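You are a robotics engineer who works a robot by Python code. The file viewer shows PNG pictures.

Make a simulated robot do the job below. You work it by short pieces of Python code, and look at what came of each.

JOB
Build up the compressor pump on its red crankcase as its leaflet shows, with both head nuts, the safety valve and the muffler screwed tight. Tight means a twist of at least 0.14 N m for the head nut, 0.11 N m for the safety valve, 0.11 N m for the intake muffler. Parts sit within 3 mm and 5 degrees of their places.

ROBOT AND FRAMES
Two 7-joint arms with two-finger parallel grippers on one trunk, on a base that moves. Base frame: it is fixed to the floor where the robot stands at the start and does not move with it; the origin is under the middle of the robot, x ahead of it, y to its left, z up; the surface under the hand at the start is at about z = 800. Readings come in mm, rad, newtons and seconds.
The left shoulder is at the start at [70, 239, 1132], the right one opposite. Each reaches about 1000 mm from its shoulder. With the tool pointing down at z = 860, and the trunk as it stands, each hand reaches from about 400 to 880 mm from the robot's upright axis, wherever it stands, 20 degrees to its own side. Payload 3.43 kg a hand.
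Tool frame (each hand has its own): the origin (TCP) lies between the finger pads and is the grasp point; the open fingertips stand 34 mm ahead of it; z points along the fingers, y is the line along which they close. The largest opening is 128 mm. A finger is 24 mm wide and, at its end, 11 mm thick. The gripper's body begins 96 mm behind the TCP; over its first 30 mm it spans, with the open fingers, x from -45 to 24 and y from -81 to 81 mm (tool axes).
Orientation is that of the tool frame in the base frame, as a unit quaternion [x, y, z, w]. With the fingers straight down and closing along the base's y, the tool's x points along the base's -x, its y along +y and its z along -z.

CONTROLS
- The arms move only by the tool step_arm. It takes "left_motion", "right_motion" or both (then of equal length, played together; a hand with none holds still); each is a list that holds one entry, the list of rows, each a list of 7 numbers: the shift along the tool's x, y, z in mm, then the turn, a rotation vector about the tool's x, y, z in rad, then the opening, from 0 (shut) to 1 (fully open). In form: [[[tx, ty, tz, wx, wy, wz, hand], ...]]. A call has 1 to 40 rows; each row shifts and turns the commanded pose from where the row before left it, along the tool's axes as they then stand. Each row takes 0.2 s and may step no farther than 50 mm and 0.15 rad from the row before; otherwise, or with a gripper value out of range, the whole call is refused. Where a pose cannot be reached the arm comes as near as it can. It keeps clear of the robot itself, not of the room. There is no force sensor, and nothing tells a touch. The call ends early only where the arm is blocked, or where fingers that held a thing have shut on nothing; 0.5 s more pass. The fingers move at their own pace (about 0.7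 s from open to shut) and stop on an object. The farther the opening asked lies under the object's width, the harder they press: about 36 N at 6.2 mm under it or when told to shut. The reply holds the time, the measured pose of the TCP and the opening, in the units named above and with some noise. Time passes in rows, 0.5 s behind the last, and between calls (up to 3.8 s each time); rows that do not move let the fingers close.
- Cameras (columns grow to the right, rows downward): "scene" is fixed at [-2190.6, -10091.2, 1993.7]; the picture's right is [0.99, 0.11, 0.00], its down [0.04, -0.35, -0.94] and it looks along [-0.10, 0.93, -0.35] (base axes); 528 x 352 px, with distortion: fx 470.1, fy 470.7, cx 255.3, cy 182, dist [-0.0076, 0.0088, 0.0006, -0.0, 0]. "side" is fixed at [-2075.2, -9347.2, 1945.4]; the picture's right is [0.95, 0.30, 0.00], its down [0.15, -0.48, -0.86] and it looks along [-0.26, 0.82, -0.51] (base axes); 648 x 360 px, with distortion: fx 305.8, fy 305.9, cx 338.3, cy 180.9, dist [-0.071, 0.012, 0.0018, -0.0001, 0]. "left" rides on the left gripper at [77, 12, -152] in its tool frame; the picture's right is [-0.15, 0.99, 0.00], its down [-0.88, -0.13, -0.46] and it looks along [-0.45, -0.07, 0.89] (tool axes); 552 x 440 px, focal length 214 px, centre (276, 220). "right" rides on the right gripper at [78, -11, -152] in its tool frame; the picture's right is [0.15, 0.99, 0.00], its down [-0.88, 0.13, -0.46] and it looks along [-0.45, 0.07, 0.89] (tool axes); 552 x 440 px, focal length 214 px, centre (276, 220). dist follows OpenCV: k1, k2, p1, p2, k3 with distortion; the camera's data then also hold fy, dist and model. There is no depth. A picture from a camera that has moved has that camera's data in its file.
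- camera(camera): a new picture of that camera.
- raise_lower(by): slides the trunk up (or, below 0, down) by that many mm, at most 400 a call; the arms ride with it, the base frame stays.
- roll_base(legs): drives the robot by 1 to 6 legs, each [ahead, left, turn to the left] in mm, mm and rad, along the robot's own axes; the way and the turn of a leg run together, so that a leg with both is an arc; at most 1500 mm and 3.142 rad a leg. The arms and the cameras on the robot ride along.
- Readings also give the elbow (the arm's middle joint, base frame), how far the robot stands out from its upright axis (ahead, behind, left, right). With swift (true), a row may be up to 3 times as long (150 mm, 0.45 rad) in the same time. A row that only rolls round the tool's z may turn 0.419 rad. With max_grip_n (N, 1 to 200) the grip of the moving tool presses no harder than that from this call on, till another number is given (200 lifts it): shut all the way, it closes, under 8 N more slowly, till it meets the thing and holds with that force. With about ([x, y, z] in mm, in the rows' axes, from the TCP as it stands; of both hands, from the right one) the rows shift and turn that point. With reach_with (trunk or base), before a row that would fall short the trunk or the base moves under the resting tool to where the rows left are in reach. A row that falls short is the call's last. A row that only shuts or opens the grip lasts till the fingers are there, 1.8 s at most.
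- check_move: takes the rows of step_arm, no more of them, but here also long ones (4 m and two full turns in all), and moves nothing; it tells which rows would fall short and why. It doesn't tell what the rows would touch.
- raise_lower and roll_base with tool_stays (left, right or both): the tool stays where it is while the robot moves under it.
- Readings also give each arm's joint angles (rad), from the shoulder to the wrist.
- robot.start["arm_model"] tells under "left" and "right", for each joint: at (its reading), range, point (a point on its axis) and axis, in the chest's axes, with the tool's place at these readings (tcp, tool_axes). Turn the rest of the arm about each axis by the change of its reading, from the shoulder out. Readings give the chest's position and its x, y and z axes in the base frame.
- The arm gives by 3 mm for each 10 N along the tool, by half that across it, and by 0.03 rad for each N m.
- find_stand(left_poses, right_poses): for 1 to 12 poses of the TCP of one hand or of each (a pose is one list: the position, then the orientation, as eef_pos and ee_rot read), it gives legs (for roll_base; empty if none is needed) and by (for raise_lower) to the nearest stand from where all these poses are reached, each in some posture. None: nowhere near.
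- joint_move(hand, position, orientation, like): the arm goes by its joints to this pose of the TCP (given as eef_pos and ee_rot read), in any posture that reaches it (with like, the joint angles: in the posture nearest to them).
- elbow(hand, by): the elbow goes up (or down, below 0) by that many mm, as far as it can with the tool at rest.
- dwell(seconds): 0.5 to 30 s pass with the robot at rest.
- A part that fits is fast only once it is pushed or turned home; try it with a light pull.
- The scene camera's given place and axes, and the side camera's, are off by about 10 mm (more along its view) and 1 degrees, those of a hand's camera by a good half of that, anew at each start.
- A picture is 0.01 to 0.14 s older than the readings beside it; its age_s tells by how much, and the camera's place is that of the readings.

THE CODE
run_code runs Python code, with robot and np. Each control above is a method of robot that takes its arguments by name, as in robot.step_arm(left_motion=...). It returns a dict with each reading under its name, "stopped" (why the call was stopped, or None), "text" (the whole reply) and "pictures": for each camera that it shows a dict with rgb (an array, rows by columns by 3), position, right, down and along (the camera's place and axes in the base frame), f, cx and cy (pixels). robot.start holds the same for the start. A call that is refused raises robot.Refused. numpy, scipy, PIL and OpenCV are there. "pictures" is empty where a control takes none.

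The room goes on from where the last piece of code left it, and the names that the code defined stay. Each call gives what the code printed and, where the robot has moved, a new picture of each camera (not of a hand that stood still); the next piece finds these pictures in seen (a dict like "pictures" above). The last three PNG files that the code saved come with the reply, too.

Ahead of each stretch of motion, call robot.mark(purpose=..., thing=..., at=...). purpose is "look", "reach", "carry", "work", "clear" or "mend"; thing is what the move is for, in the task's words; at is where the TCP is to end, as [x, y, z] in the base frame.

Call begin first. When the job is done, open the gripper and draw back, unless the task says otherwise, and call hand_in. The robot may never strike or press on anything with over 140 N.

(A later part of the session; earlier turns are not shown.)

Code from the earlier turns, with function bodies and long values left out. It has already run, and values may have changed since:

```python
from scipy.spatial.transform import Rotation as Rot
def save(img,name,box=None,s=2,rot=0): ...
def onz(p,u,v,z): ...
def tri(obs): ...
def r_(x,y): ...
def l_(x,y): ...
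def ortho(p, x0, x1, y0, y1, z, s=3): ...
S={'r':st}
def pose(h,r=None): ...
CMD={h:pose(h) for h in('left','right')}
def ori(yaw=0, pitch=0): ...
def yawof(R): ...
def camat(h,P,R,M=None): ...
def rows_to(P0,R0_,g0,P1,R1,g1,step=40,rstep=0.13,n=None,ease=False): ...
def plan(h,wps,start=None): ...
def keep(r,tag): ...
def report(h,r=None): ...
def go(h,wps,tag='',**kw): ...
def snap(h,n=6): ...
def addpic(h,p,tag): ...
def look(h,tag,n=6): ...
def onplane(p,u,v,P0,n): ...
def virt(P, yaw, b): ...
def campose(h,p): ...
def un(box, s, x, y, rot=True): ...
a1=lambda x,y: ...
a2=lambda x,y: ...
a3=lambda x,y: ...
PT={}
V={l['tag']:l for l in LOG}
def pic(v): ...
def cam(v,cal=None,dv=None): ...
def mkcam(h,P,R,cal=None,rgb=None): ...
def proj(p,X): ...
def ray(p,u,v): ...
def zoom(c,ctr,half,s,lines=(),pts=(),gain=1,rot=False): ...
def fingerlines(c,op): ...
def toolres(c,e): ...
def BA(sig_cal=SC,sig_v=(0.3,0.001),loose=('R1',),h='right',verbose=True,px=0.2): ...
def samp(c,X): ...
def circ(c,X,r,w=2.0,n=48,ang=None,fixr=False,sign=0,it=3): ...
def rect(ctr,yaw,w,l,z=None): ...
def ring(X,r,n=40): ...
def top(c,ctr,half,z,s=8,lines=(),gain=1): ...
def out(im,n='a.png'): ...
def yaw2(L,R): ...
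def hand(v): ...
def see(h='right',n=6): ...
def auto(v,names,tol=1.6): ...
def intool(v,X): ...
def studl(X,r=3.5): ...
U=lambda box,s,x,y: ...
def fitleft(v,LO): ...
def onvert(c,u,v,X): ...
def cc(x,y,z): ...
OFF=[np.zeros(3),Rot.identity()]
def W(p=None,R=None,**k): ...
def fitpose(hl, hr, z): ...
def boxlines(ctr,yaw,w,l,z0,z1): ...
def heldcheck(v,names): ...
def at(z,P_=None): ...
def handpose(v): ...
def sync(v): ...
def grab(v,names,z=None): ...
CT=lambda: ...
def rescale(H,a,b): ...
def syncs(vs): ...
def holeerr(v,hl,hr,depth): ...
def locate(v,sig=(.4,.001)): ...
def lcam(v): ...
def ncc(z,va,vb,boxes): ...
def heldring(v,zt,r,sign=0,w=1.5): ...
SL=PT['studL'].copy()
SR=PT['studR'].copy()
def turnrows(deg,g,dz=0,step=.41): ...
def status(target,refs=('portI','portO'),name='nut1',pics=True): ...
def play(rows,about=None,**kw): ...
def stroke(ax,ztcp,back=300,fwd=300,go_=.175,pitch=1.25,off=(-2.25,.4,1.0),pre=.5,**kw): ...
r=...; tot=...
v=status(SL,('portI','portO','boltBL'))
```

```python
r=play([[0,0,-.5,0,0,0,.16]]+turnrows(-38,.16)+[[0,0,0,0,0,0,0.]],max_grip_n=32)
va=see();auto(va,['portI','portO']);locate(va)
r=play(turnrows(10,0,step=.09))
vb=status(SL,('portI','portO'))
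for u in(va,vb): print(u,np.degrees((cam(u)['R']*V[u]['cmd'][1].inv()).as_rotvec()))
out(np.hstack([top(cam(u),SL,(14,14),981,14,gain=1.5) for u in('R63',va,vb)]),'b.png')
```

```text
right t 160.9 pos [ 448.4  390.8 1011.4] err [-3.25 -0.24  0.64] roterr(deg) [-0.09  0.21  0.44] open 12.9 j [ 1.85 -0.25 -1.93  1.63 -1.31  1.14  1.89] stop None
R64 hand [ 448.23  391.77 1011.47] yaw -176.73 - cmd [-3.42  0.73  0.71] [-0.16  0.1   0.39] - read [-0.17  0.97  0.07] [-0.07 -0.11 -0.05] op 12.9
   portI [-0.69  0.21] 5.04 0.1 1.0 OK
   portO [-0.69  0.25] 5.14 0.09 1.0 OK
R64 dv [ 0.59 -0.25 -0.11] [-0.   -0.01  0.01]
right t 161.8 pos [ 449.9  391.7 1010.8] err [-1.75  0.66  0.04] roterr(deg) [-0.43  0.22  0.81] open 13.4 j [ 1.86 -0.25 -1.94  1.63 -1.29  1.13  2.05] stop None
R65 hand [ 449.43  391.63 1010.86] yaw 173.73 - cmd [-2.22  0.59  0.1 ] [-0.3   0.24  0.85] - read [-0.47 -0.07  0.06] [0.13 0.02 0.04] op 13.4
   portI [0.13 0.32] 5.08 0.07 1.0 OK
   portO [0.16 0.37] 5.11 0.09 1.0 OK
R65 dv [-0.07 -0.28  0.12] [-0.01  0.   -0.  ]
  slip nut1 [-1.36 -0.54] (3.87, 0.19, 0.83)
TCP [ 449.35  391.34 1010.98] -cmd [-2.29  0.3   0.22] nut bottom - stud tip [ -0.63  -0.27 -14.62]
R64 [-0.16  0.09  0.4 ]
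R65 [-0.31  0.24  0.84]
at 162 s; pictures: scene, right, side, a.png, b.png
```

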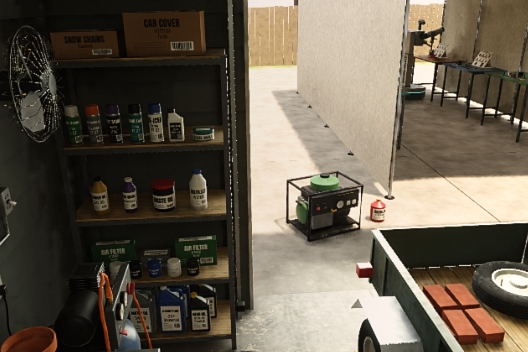

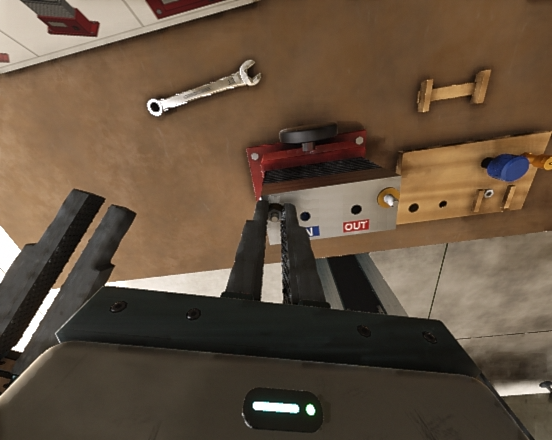

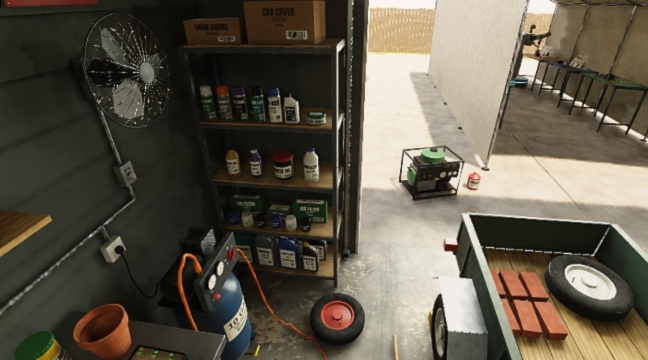

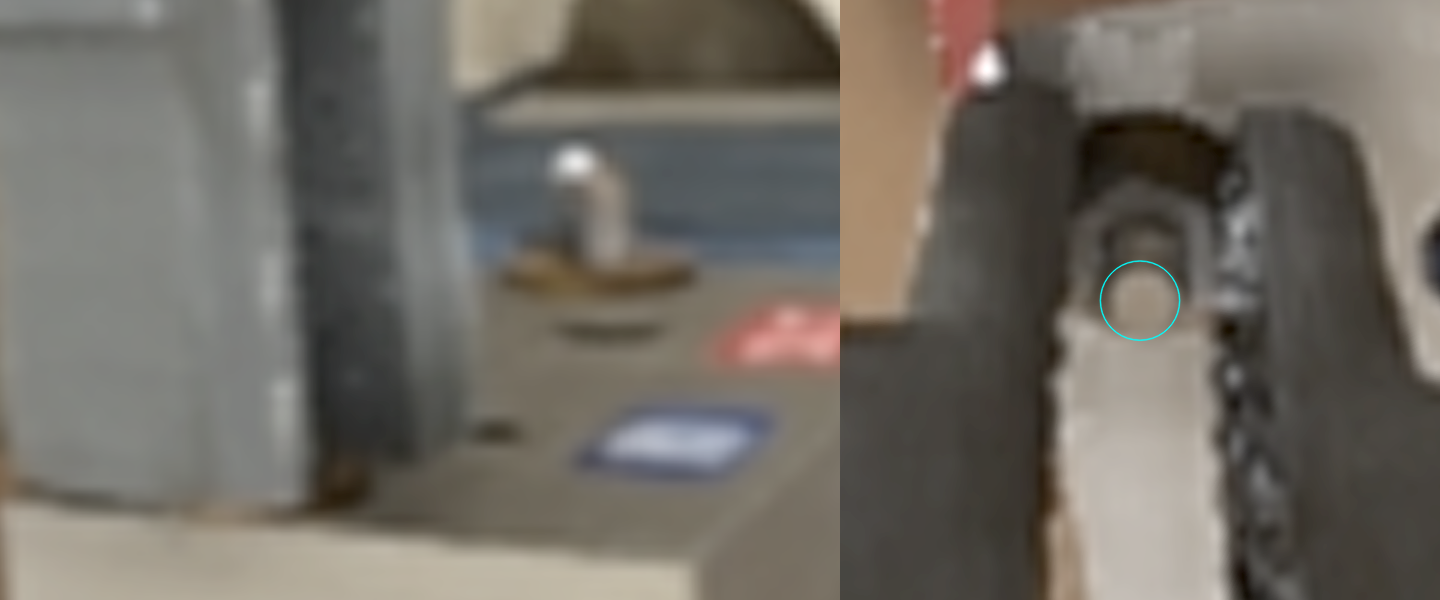

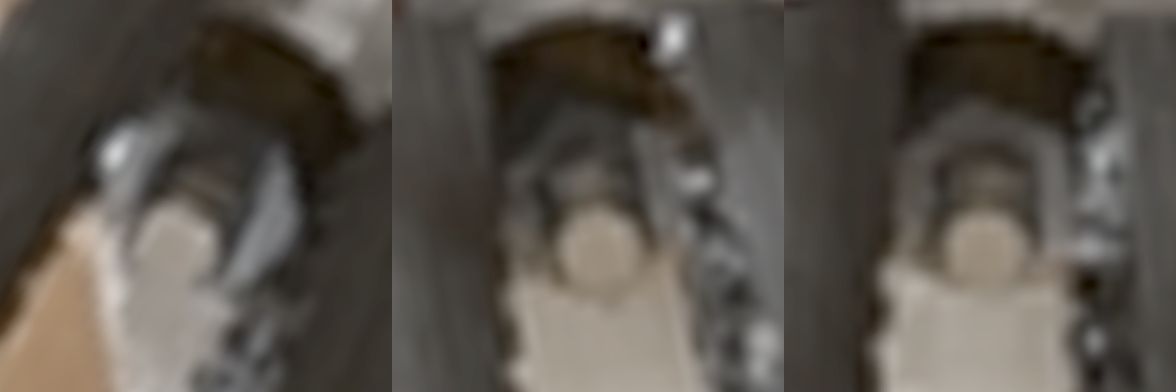

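```python
def fingerfoot(P_,yaw,op,z,th=11):
    R_=ori(yaw);return [at(z,P_)+R_.apply([[12,s*op/2,0],[-12,s*op/2,0],[-12,s*(op/2+th),0],[12,s*(op/2+th),0],[12,s*op/2,0]]) for s in(1,-1)]
G2=PT['nut2']-ori(-85).apply([6.5,0,0])
out(np.hstack([top(cam(v),PT['nut2'],(40,30),821.3,8,fingerfoot(G2,-85,20,821.3),gain=1.3) for v in('R53','R54','R49')]),'a.png')
PT['muf']=np.array([477,47,865.]);PT['sv']=np.array([487,-8,870.])
ims=[]
for vs in(('R53','R54','R49'),('R42','R30','R4')):
    row=[]
    for v in vs:
        row.append(zoom(cam(v),proj(cam(v),[482,25,845])[0],(62,62),4,gain=1.3));print(v,zoom.box)
    ims.append(np.hstack(row))
out(np.vstack(ims),'b.png')
out(zoom(cam('R54'),(85,75),(55,40),10,gain=1.3),'c.png');print(zoom.box)
```

```text
R53 (71, 52, 195, 176)
R54 (56, 52, 180, 176)
R49 (106, 231, 230, 355)
R42 (207, 231, 331, 355)
R30 (103, 220, 227, 344)
R4 (76, 147, 200, 271)
(30, 35, 140, 115)
at 162 s; pictures: a.png, b.png, c.png
```

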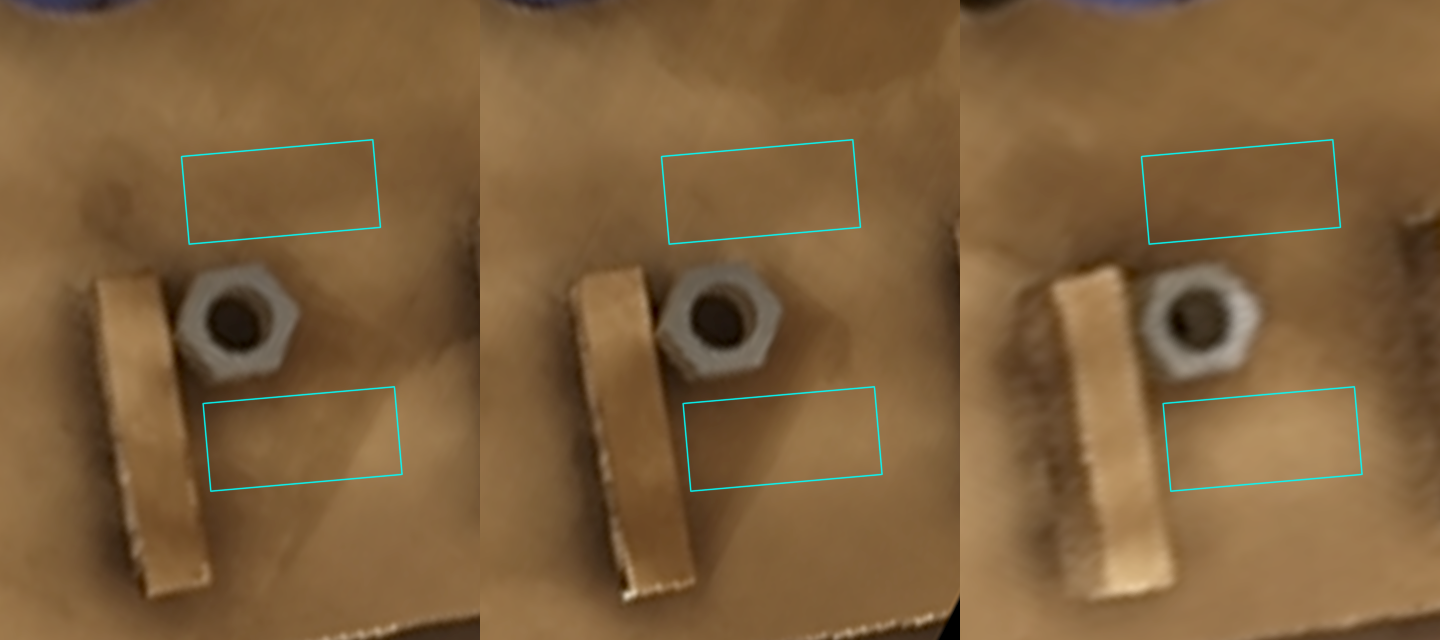

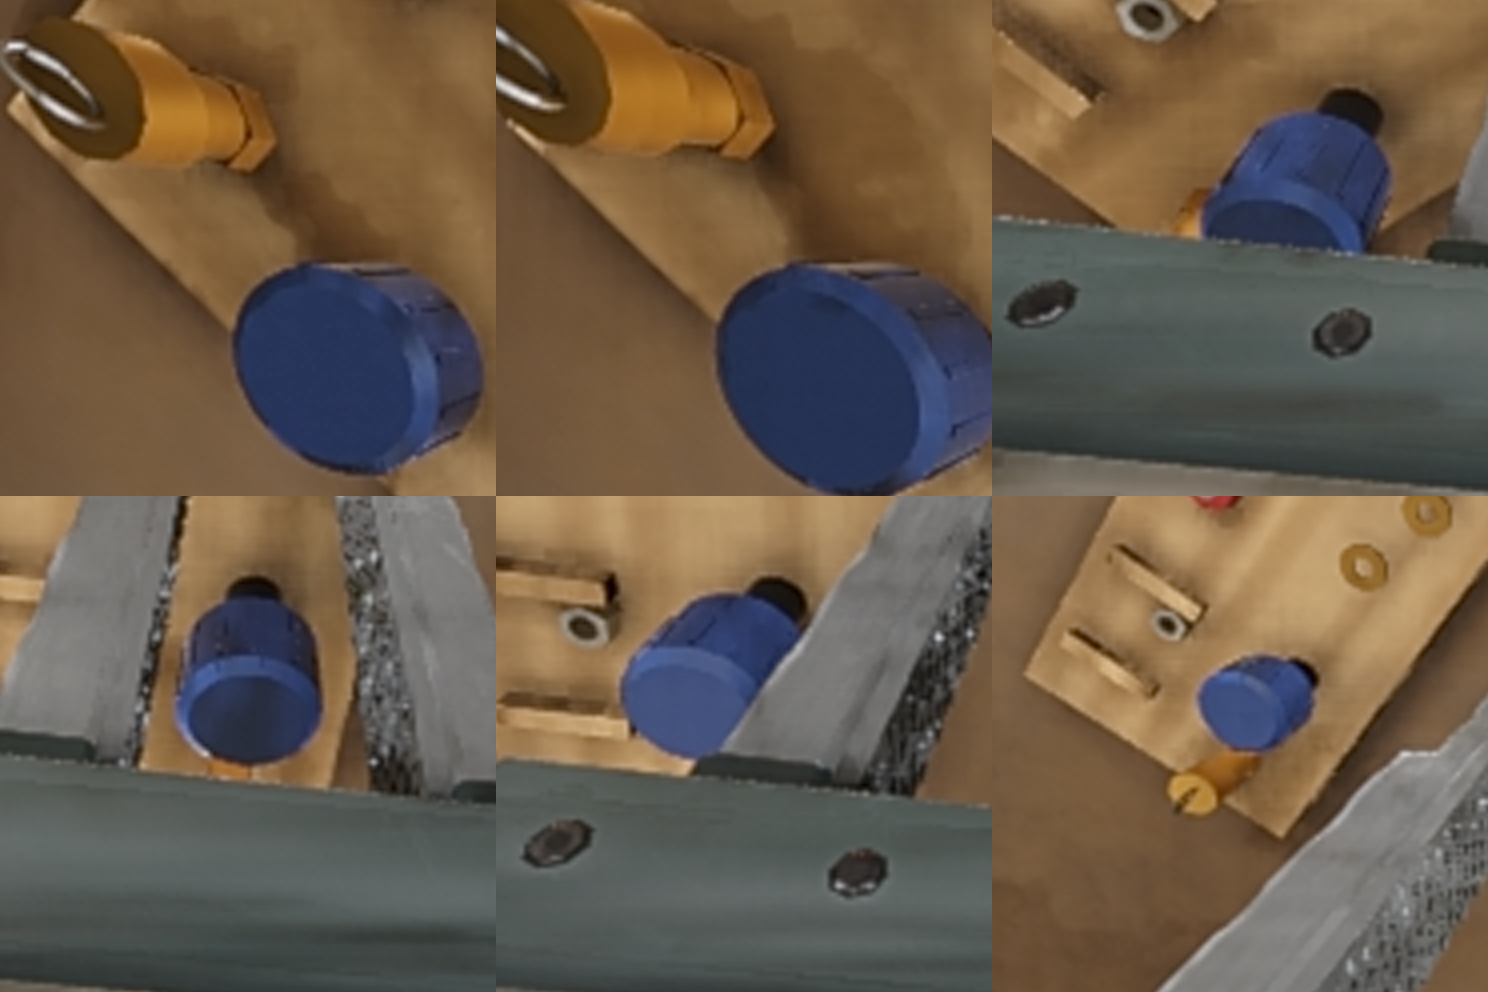

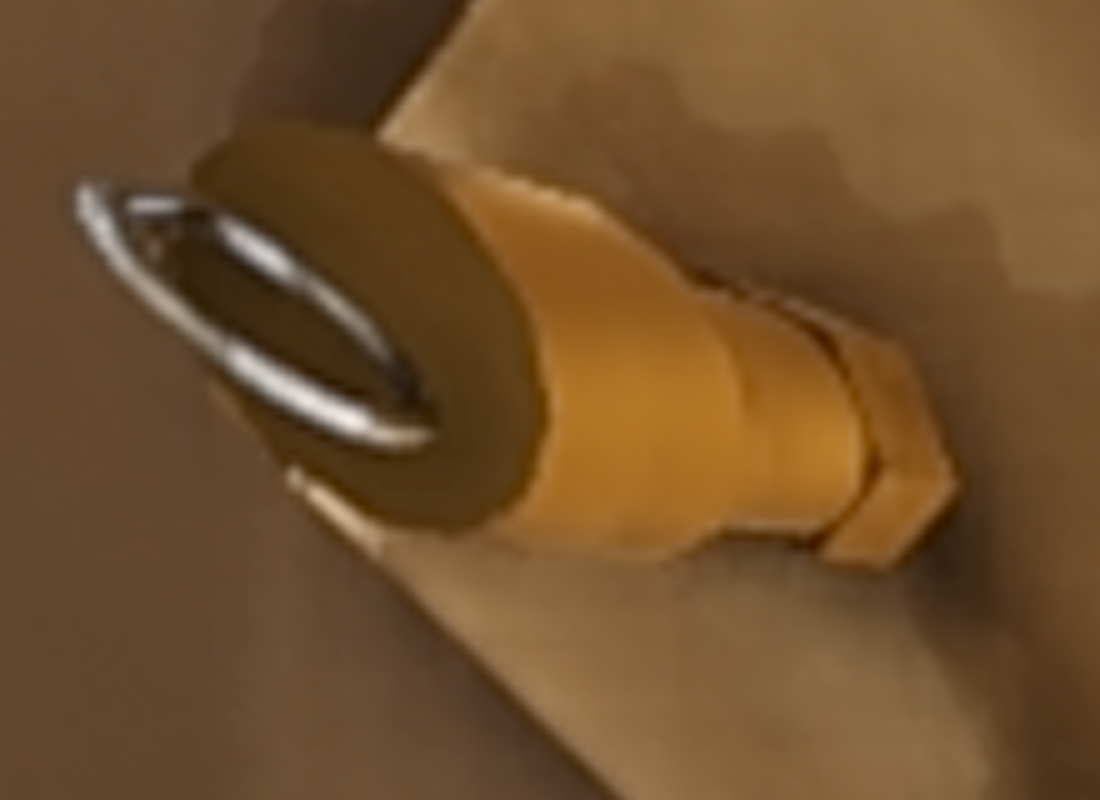

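```python
PT['muf'],e=tri([(cam('R53'),*U((71,52),4,325,372)),(cam('R42'),*U((207,231),4,250,221)),(cam('R4'),*U((76,147),4,248,216))]);print(PT['muf'],e)
PT['sv'],e=tri([(cam('R54'),*U((30,35),10,368,327)),(cam('R4'),*U((76,147),4,202,297))]);print(PT['sv'],e)
G2=PT['nut2']-ori(-82).apply([6.7,0,0])
robot.mark(purpose='clear',thing='head nut',at=[450,375,1040])
play([[0,0,0,0,0,0,.175]]);OFF[0]=np.array([-2.3,.4,1.2]);OFF[1]=Rot.from_rotvec(np.radians([-.2,.1,.15]))
go('right',[W(at(1034,SL),step=23),W([449,368,1040],ori(-178))])
v=see();vl=see('left');auto(v,['portI','portO']);locate(v)
out(np.hstack([zoom(lcam(vl),(150,205),(35,25),12,rot=True,gain=1.3),top(cam(v),SL,(25,25),981,12,gain=1.5)]))
robot.mark(purpose='reach',thing='head nut',at=list(at(852,G2)))
syncs(['R42','R25','R53'])
wp=[W([440,245,1036],ori(-140),rstep=.145),W([422,60,945],ori(-90),g=.165,rstep=.145),W(at(905,G2),ori(-82)),W(at(868,G2),step=20)]
print(robot.check_move(right_motion=[plan('right',wp+[W(at(851,G2))])[0]])['text'])
assert PT['muf'][0]>472 and PT['muf'][2]<875
go('right',wp)
v=see();auto(v,['nut2','holeB','holeS'],3);locate(v);c=cam(v);print(c['P']-G2,yawof(c['R']))
out(top(c,PT['nut2'],(50,60),821.3,8,fingerfoot(c['P'],yawof(c['R']),20,821.3),gain=1.3),'b.png')
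```

```text
[474.6   51.19 861.75] [0.9, 0.3, 1.0]
[484.22  -3.   854.42] [0.7, 0.7]
right t 162.3 pos [ 449.7  391.6 1010.9] err [-1.95  0.56  0.14] roterr(deg) [ 0.12 -0.27  0.24] open 22.0 j [ 1.86 -0.25 -1.95  1.64 -1.3   1.11  2.07] stop None
right t 163.5 pos [ 448.7  368.1 1038.6] err [-2.6  0.5 -0.2] roterr(deg) [ 0.26 -0.24 -0.02] open 22.0 j [ 1.91 -0.19 -1.91  1.72 -1.29  1.13  1.94] stop None
R66 hand [ 448.29  368.86 1039.1 ] yaw -178.15 - cmd [-3.01  1.26  0.3 ] [ 0.24 -0.26 -0.  ] - read [-0.41  0.76  0.5 ] [-0.03 -0.03  0.02] op 22.0
   portI [0.39 1.46] 5.0 0.08 1.0 OK
   portO [0.32 1.67] 5.06 0.09 1.0 -
R66 dv [-0.25 -1.19  0.2 ] [-0.03  0.01  0.  ]
off [-1.99  0.31  1.74] [-0.14 -0.01 -0.14]
every row is in reach
right t 167.2 pos [425.2  23.1 867.3] err [-2.11  0.59  1.04] roterr(deg) [-0.15  0.15  0.46] open 22.0 j [ 1.54  0.55 -2.22  2.42 -2.12  1.17  0.46] stop None
R67 hand [425.2   23.   867.74] yaw -81.61 - cmd [-2.11  0.49  1.48] [-0.04  0.26  0.25] - read [ 0.   -0.1   0.44] [ 0.11  0.11 -0.2 ] op 22.0
   nut2 [-0.56  0.48] 4.12 0.11 0.98 OK
   holeB [-0.65  0.68] 8.74 0.1 1.0 OK
   holeS [-0.54  0.73] 6.41 0.11 1.0 OK
R67 dv [ 0.55 -0.63 -0.18] [-0.01 -0.01 -0.01]
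[ 0.42 -0.44 46.34] -81.61806686293083
at 167 s; pictures: scene, right, side, a.png, b.png
```

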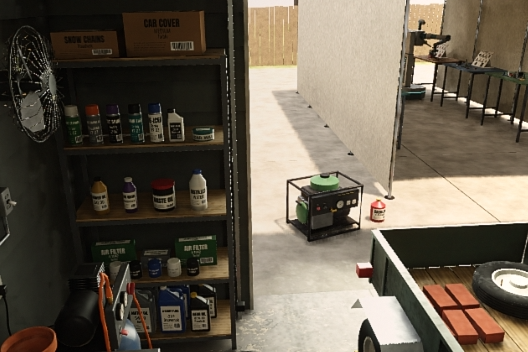

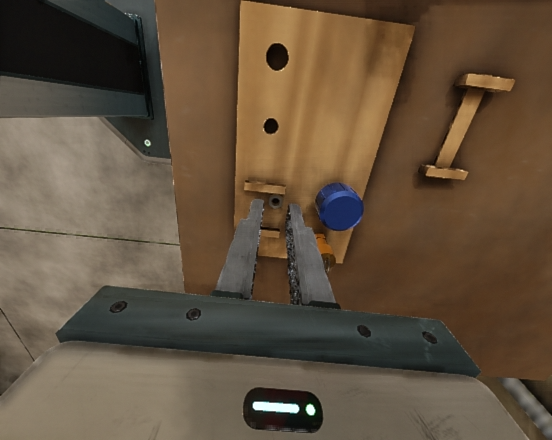

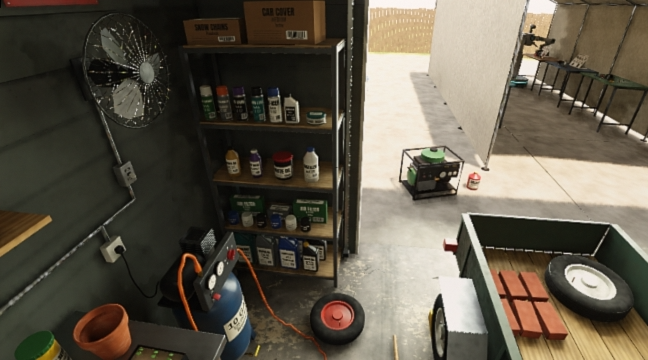

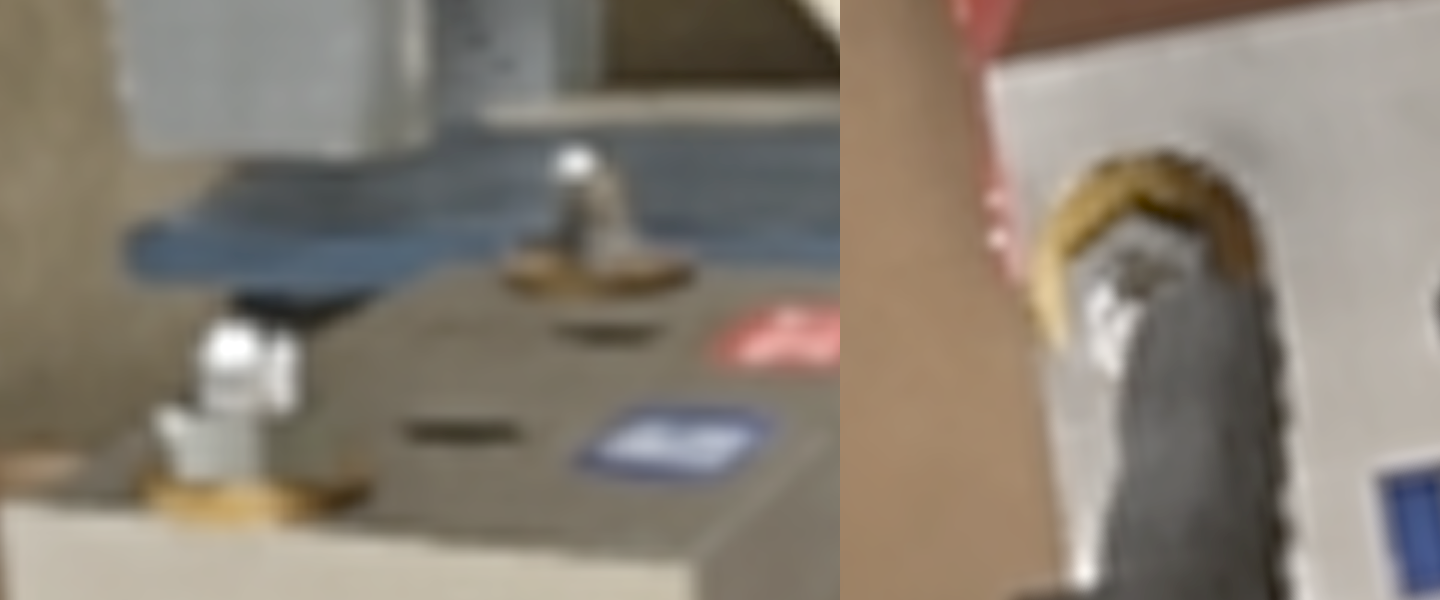

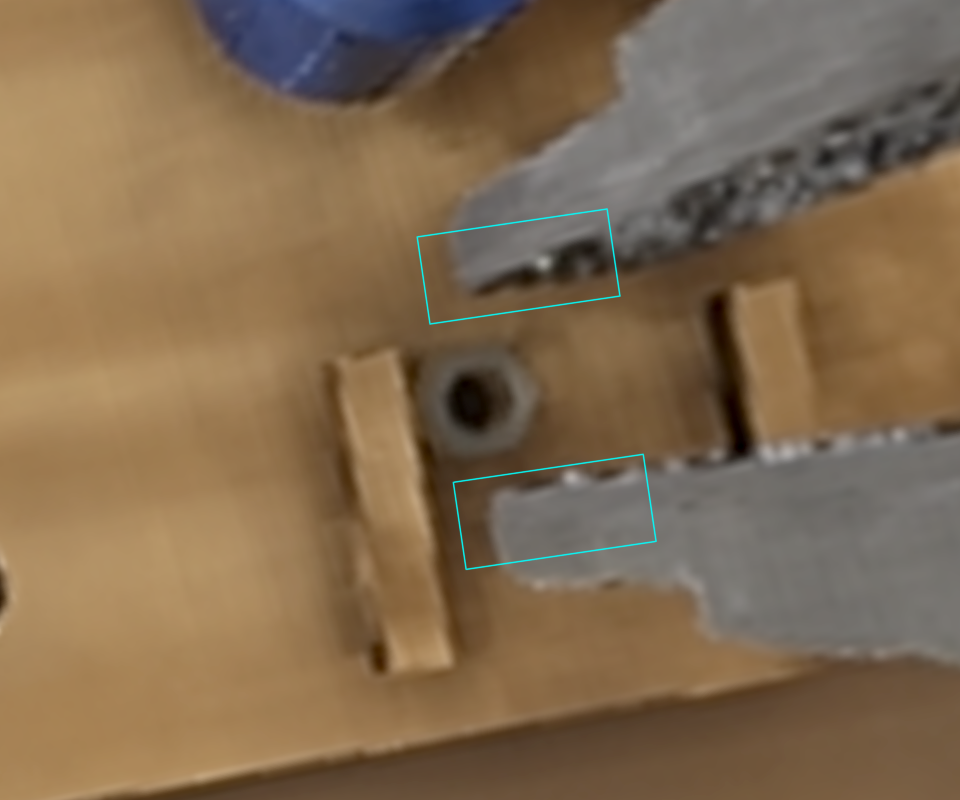

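```python
sync('R67');G2=PT['nut2']-ori(-82).apply([6.3,0,0])
r=go('right',[W(at(851.8,G2),ori(-82),step=8)])
assert r['right_eef_pos'][2]<854
go('right',[dict(g=0,n=1)],max_grip_n=24)
v=see();auto(v,['holeB','holeS'],2.5);locate(v);print(cam(v)['P'])
HELD=grab(v,['nut2']);h=HELD['nut2']
out(top(cam(v),PT['nut2'],25,821.3,12,gain=1.3),'c.png')
assert 12<S['r']['right_opening']<13.2
up1=dict(p=CMD['right'][0]+[0,0,22],step=11);up2=dict(p=CMD['right'][0]+[-2,2,62],R=ori(-76))
OFF[0]=np.array([-1.9,.3,.8]);OFF[1]=Rot.from_rotvec(np.radians([0,0,.05]))
R=ori(85);P=SR+[0,0,6.5+4]-R.apply(h)
wp=[up1,up2,W([432,110,1000],ori(-8),rstep=.145),W([455,215,1040],ori(58),rstep=.145),W(P+[-1,-12,8],R,rstep=.145),W(P,R,n=1)]
print(robot.check_move(right_motion=[plan('right',wp)[0]+[[0,0,20,0,0,0,0],[0,0,0,0,0,2.6,0],[0,0,0,0,0,2.64,0]]])['text'])
robot.mark(purpose='carry',thing='head nut',at=list(P-[0,0,14]))
go('right',wp)
v=see();vl=see('left');auto(v,['portI','portO','holeB','holeS','boltFR','boltBR'],3);locate(v);heldcheck(v,HELD)
c=cam(v);print('nut - stud',c['P']+c['R'].apply(h+[0,0,6.5])-SR)
out(zoom(lcam(vl),(145,210),(40,30),12,rot=True,gain=1.3))
out(top(c,(465,290),(50,70),988.5,7,[ring(SL,3.3),ring(SR,3.3)],1.3),'b.png')
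```

```text
right t 168.2 pos [426.4  23.9 850.1] err [-0.44  0.55 -0.41] roterr(deg) [0.04 0.18 0.11] open 22.0 j [ 1.46  0.57 -2.18  2.4  -2.16  1.21  0.44] stop None
right t 169.2 pos [426.1  23.5 850.3] err [-0.74  0.15 -0.21] roterr(deg) [-0.13  0.17  0.11] open 12.2 j [ 1.46  0.56 -2.18  2.4  -2.15  1.22  0.44] stop None
R68 hand [425.43  23.32 851.06] yaw -82.21 - cmd [-1.4  -0.03  0.56] [-0.06  0.14  0.03] - read [-0.67 -0.18  0.76] [ 0.07 -0.03 -0.08] op 12.2
   holeB [0.34 0.05] 8.76 0.09 1.0 OK
   holeS [ 0.33 -0.07] 6.81 0.11 1.0 OK
R68 dv [-0.3   0.02 -0.15] [-0.01  0.    0.01]
[425.13  23.34 850.92]
   nut2 [-0.07  0.08] (4.14, 0.1, 0.9) [ 6.26 -0.01 29.7 ]
every row is in reach
right t 175.0 pos [ 465.6  291.6 1028. ] err [-4.13  0.87  0.13] roterr(deg) [-0.08  0.08  0.11] open 12.2 j [ 1.82  0.01 -1.87  1.91 -1.42  1.22 -2.61] stop None
R69 hand [ 466.76  291.89 1028.63] yaw 85.03 - cmd [-2.98  1.16  0.75] [-0.15  0.11  0.08] - read [1.16 0.29 0.63] [-0.07  0.02 -0.03] op 12.2
   portI [-1.69  0.07] 5.59 0.28 0.79 -
   portO [0.43 0.24] 5.55 0.23 0.65 -
   holeB [0.18 0.14] 8.61 0.1 1.0 OK
   holeS [0.17 0.04] 6.71 0.1 1.0 OK
   boltFR [-0.14  0.3 ] 5.76 0.19 1.0 OK
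   boltBR [0.14 0.66] 5.7 0.17 1.0 OK
R69 dv [-0.04 -0.24 -0.32] [-0.01  0.   -0.04]
  slip nut2 [ 0.02 -0.12] (4.04, 0.18, 0.98)
nut - stud [-1.19  0.52  3.66]
at 175 s; pictures: scene, right, side, c.png, a.png, b.png
```

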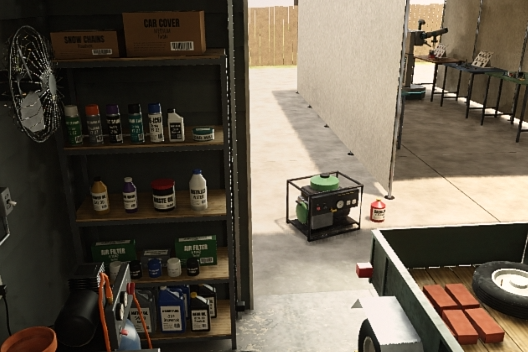

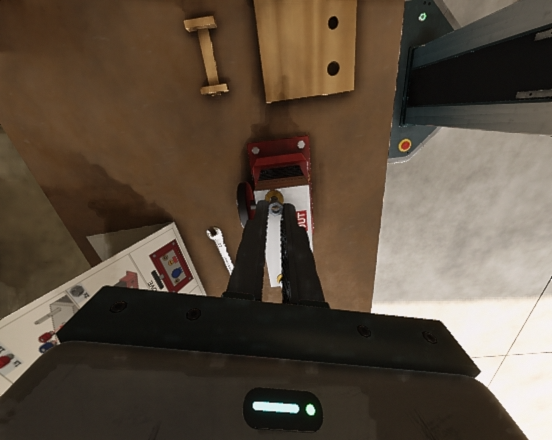

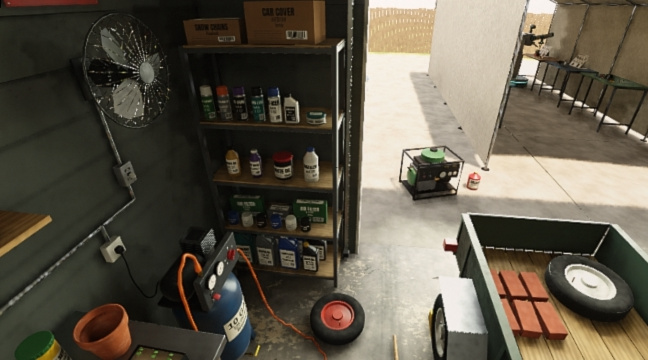

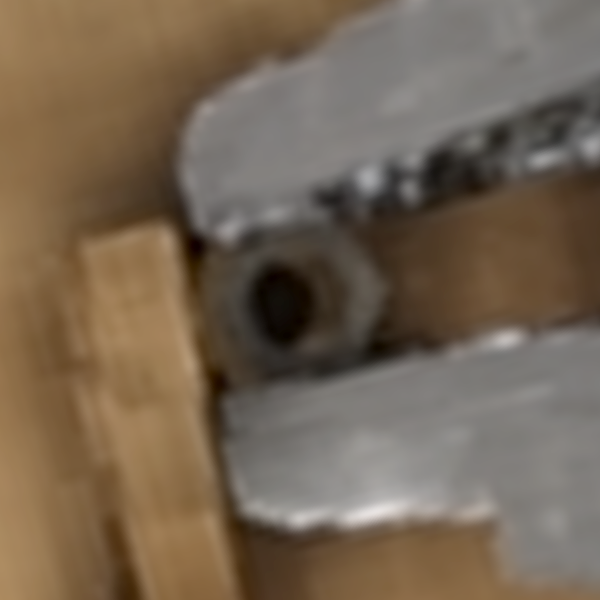

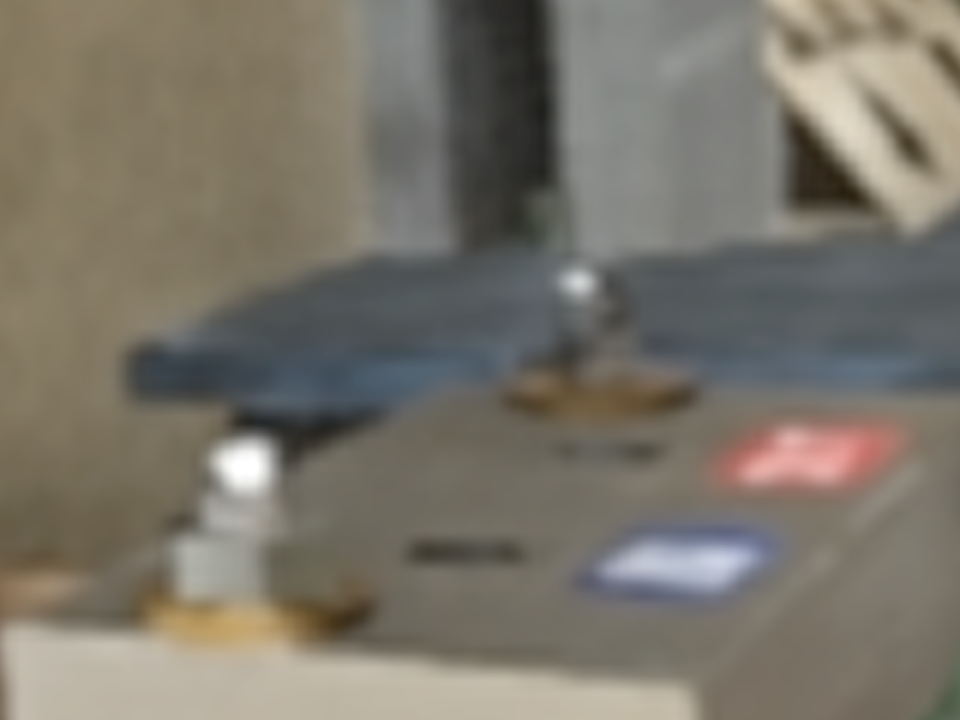

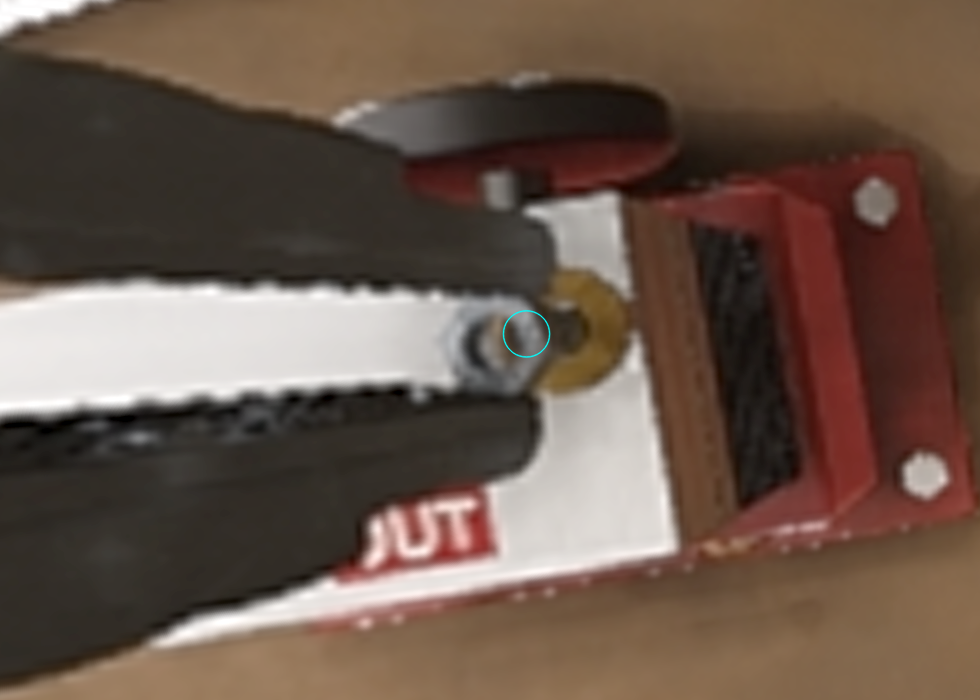

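```python
go('right',[dict(p=CMD['right'][0]+[.95,-.3,-2],n=1),dict(p=CMD['right'][0]+[.95,-.3,-8.5],n=2)])
REFS=('portI','portO','holeB','holeS','boltFR','boltBR')
v=status(SR,('holeB','holeS','boltFR','boltBR'),'nut2')
```

```text
right t 175.9 pos [ 467.1  290.5 1019.5] err [-3.58  0.07  0.13] roterr(deg) [-0.08  0.08  0.11] open 12.2 j [ 1.81  0.01 -1.88  1.9  -1.44  1.21 -2.61] stop None
R70 hand [ 468.07  291.57 1020.47] yaw 85.02 - cmd [-2.61  1.14  1.1 ] [-0.06  0.13  0.07] - read [0.97 1.07 0.97] [ 0.02  0.05 -0.04] op 12.2
   holeB [-0.35  0.49] 8.59 0.1 1.0 OK
   holeS [-0.22  0.46] 6.64 0.1 1.0 OK
   boltFR [-0.38  0.6 ] 5.85 0.2 1.0 OK
   boltBR [-0.46  0.59] 5.77 0.2 1.0 OK
R70 dv [ 0.27 -0.4  -0.07] [-0.03 -0.02 -0.01]
  slip nut2 [-0.27 -0.37] (2.77, 0.01, 0.98)
TCP [ 468.34  291.17 1020.41] -cmd [-2.35  0.74  1.03] nut bottom - stud tip [ 0.43  0.08 -4.26]
at 176 s; pictures: scene, right, side, a.png
```

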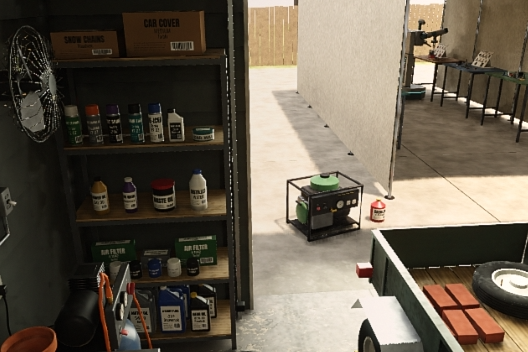

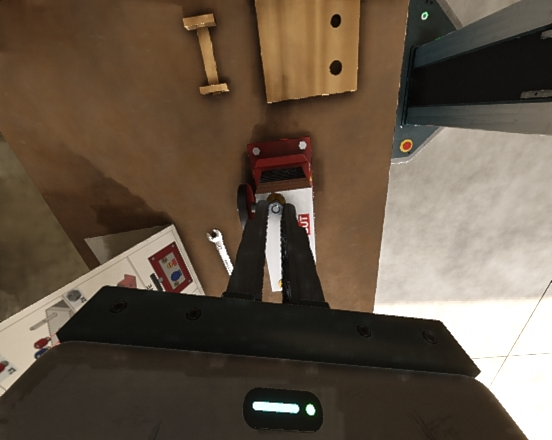

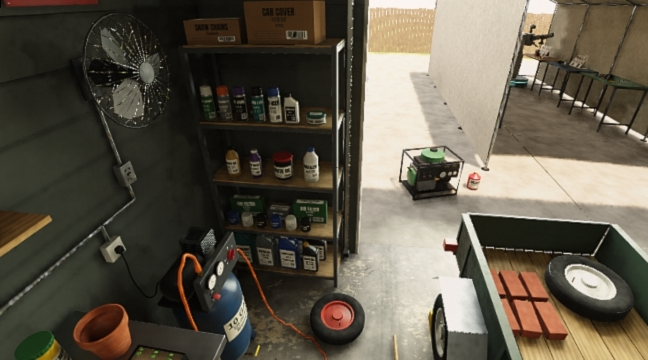

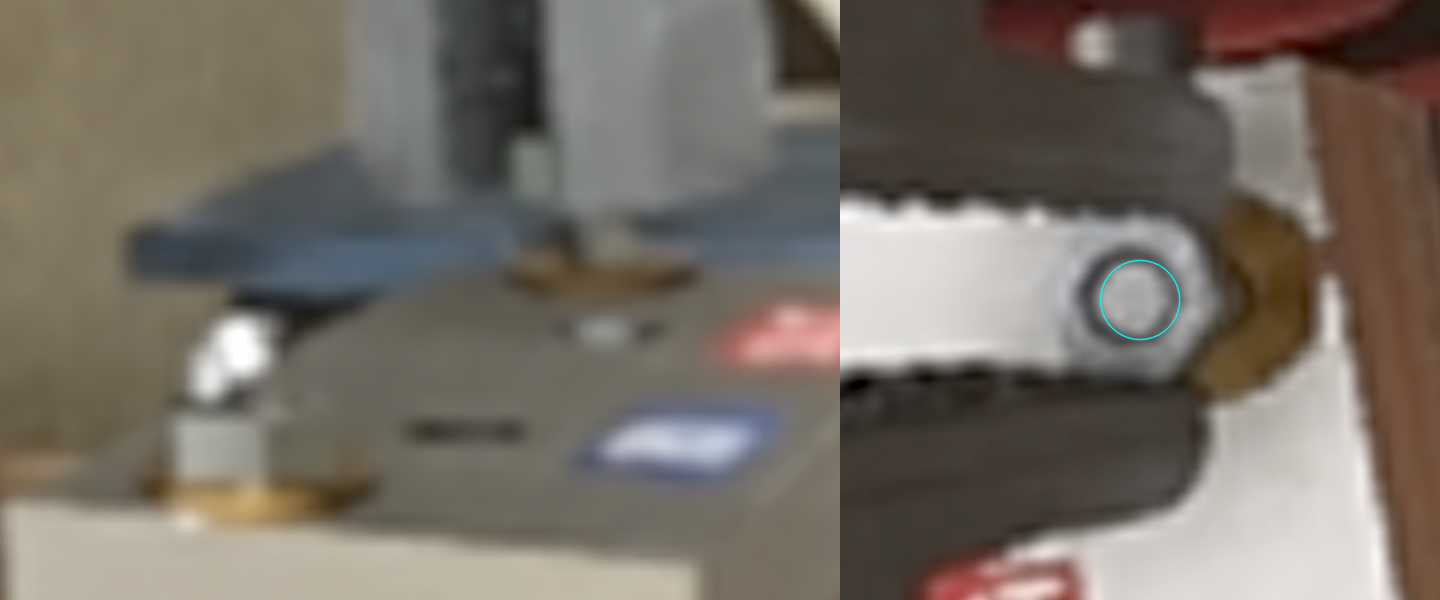

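```python
robot.mark(purpose='work',thing='head nut',at=[SR[0],SR[1],1011.5])
try: r=play([[0,0,3.75,0,0,0,0]]*2+turnrows(300,0,1.2),about=[h[0],h[1],0])
except robot.Refused as e:
    print('refused',e);r=play([[0,0,3.75,0,0,0,0]]*2+turnrows(300,0,1.2,step=.148),about=[h[0],h[1],0])
v=status(SR,('holeB','holeS','boltFR','boltBR','portI','portO'),'nut2')
```

```text
refused row 3 steps farther than a row can; nothing moved
right t 184.1 pos [ 462.8  288.7 1014.2] err [-2.21  0.92  3.53] roterr(deg) [-0.18 -0.18  0.14] open 12.2 j [ 2.15 -0.18 -2.23  1.92 -1.12  0.74  2.49] stop None
R71 hand [ 463.22  288.79 1014.46] yaw 145.1 - cmd [-1.79  1.01  3.78] [-0.16 -0.16  0.15] - read [0.42 0.09 0.26] [0.01 0.02 0.01] op 12.2
   holeB [ 1.09 -0.05] 8.52 0.1 1.0 OK
   holeS [1.1  0.04] 6.58 0.1 1.0 OK
   boltFR [ 1.01 -0.1 ] 5.82 0.11 1.0 OK
   boltBR [ 1.08 -0.19] 5.62 0.18 1.0 OK
   portI [0.81 0.16] 4.81 0.1 1.0 OK
   portO [-0.43  0.39] 6.45 0.33 0.71 -
R71 dv [-0.8  -0.03 -0.05] [ 0.01  0.05 -0.01]
  slip nut2 [-1.35  2.1 ] (4.01, 0.3, 0.69)
TCP [ 462.42  288.76 1014.41] -cmd [-2.59  0.98  3.74] nut bottom - stud tip [  0.33   0.3  -10.24]
at 184 s; pictures: scene, right, side, a.png
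```

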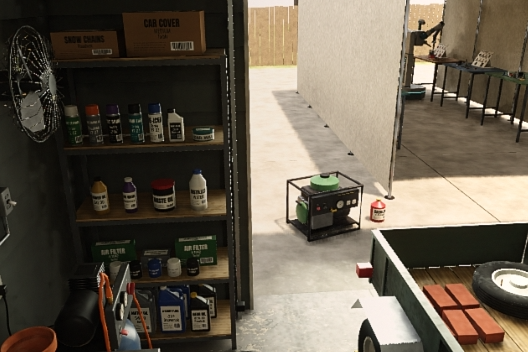

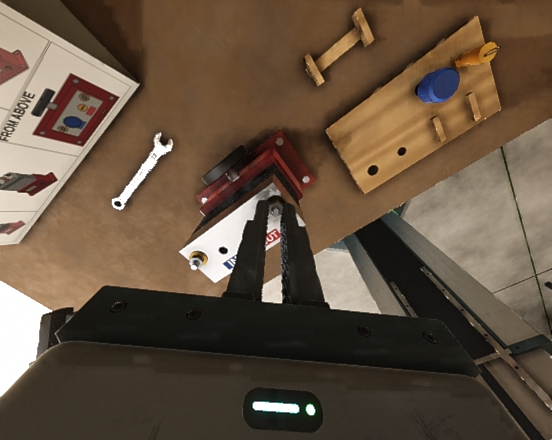

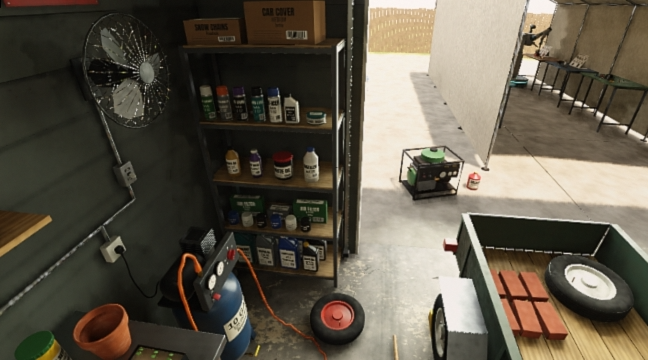

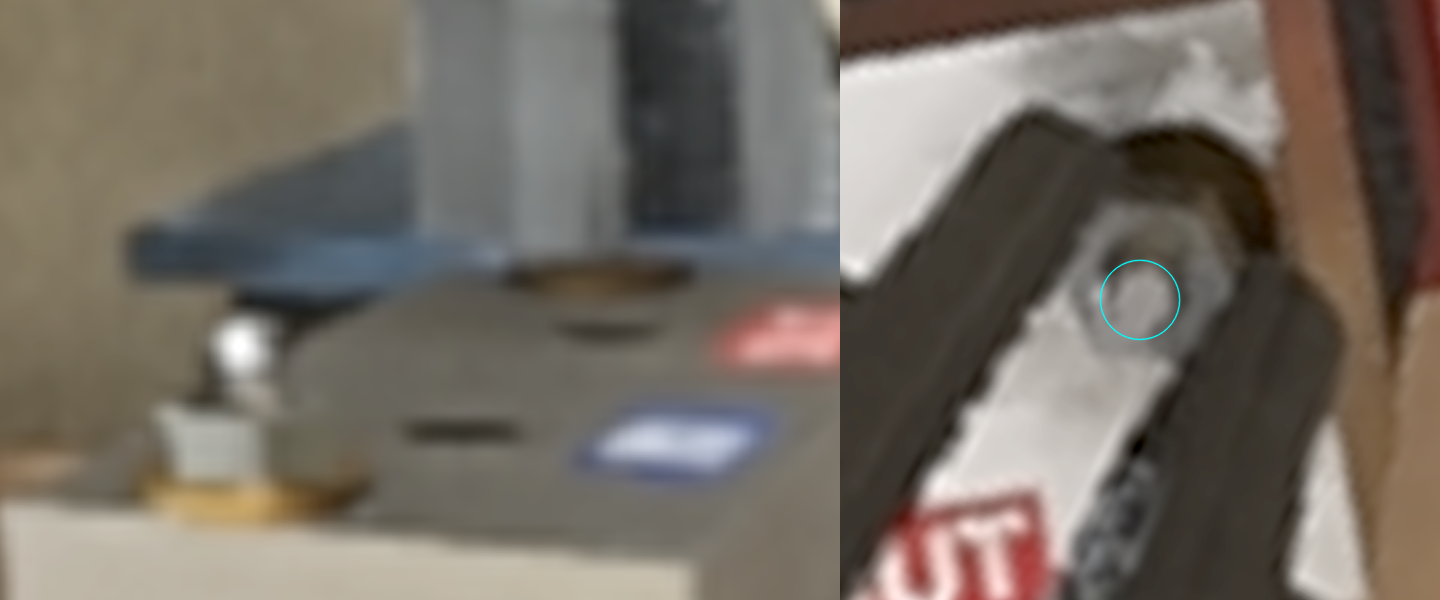

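```python
OFR=(-2.5,.7,1.0);tight=lambda r:r['right_opening']>12.65 or bool(r['stopped'])
for zt in(1014.9,1013.9):
    r=stroke(SR,zt,off=OFR,pre=.2,max_grip_n=30)
    if tight(r): break
v=status(SR,('holeB','holeS','boltFR','boltBR'),'nut2')
out(np.hstack([top(cam(u),SR,(14,14),982,14,gain=1.5) for u in('R71',v)]),'b.png')
```

```text
right t 191.4 pos [ 467.8  283.8 1014.7] err [-2.   -0.29  2.04] roterr(deg) [ 0.07 -0.14  0.25] open 12.1 j [ 2.12 -0.15 -2.21  1.93 -1.16  0.77  2.5 ] stop None
right t 198.7 pos [ 467.4  284.1 1013.2] err [-2.4   0.01  1.54] roterr(deg) [0.25 0.04 0.25] open 12.1 j [ 2.11 -0.14 -2.2   1.93 -1.18  0.78  2.51] stop None
R72 hand [ 467.33  285.79 1013.54] yaw 145.17 - cmd [-2.46  1.7   1.88] [ 0.25 -0.09  0.22] - read [-0.07  1.69  0.34] [-0.01 -0.13 -0.03] op 12.1
   holeB [-0.03  0.82] 8.52 0.1 1.0 OK
   holeS [-0.19  0.89] 6.6 0.1 1.0 OK
   boltFR [-0.01  0.92] 5.87 0.11 1.0 OK
   boltBR [-0.08  0.71] 5.62 0.2 1.0 OK
R72 dv [ 0.06 -0.59  0.05] [-0.04 -0.    0.03]
  slip nut2 [-0.62  0.81] (4.84, 0.26, 0.83)
TCP [ 467.4   285.21 1013.6 ] -cmd [-2.4   1.11  1.94] nut bottom - stud tip [  5.3   -3.02 -11.08]
at 199 s; pictures: scene, right, side, a.png, b.png
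```

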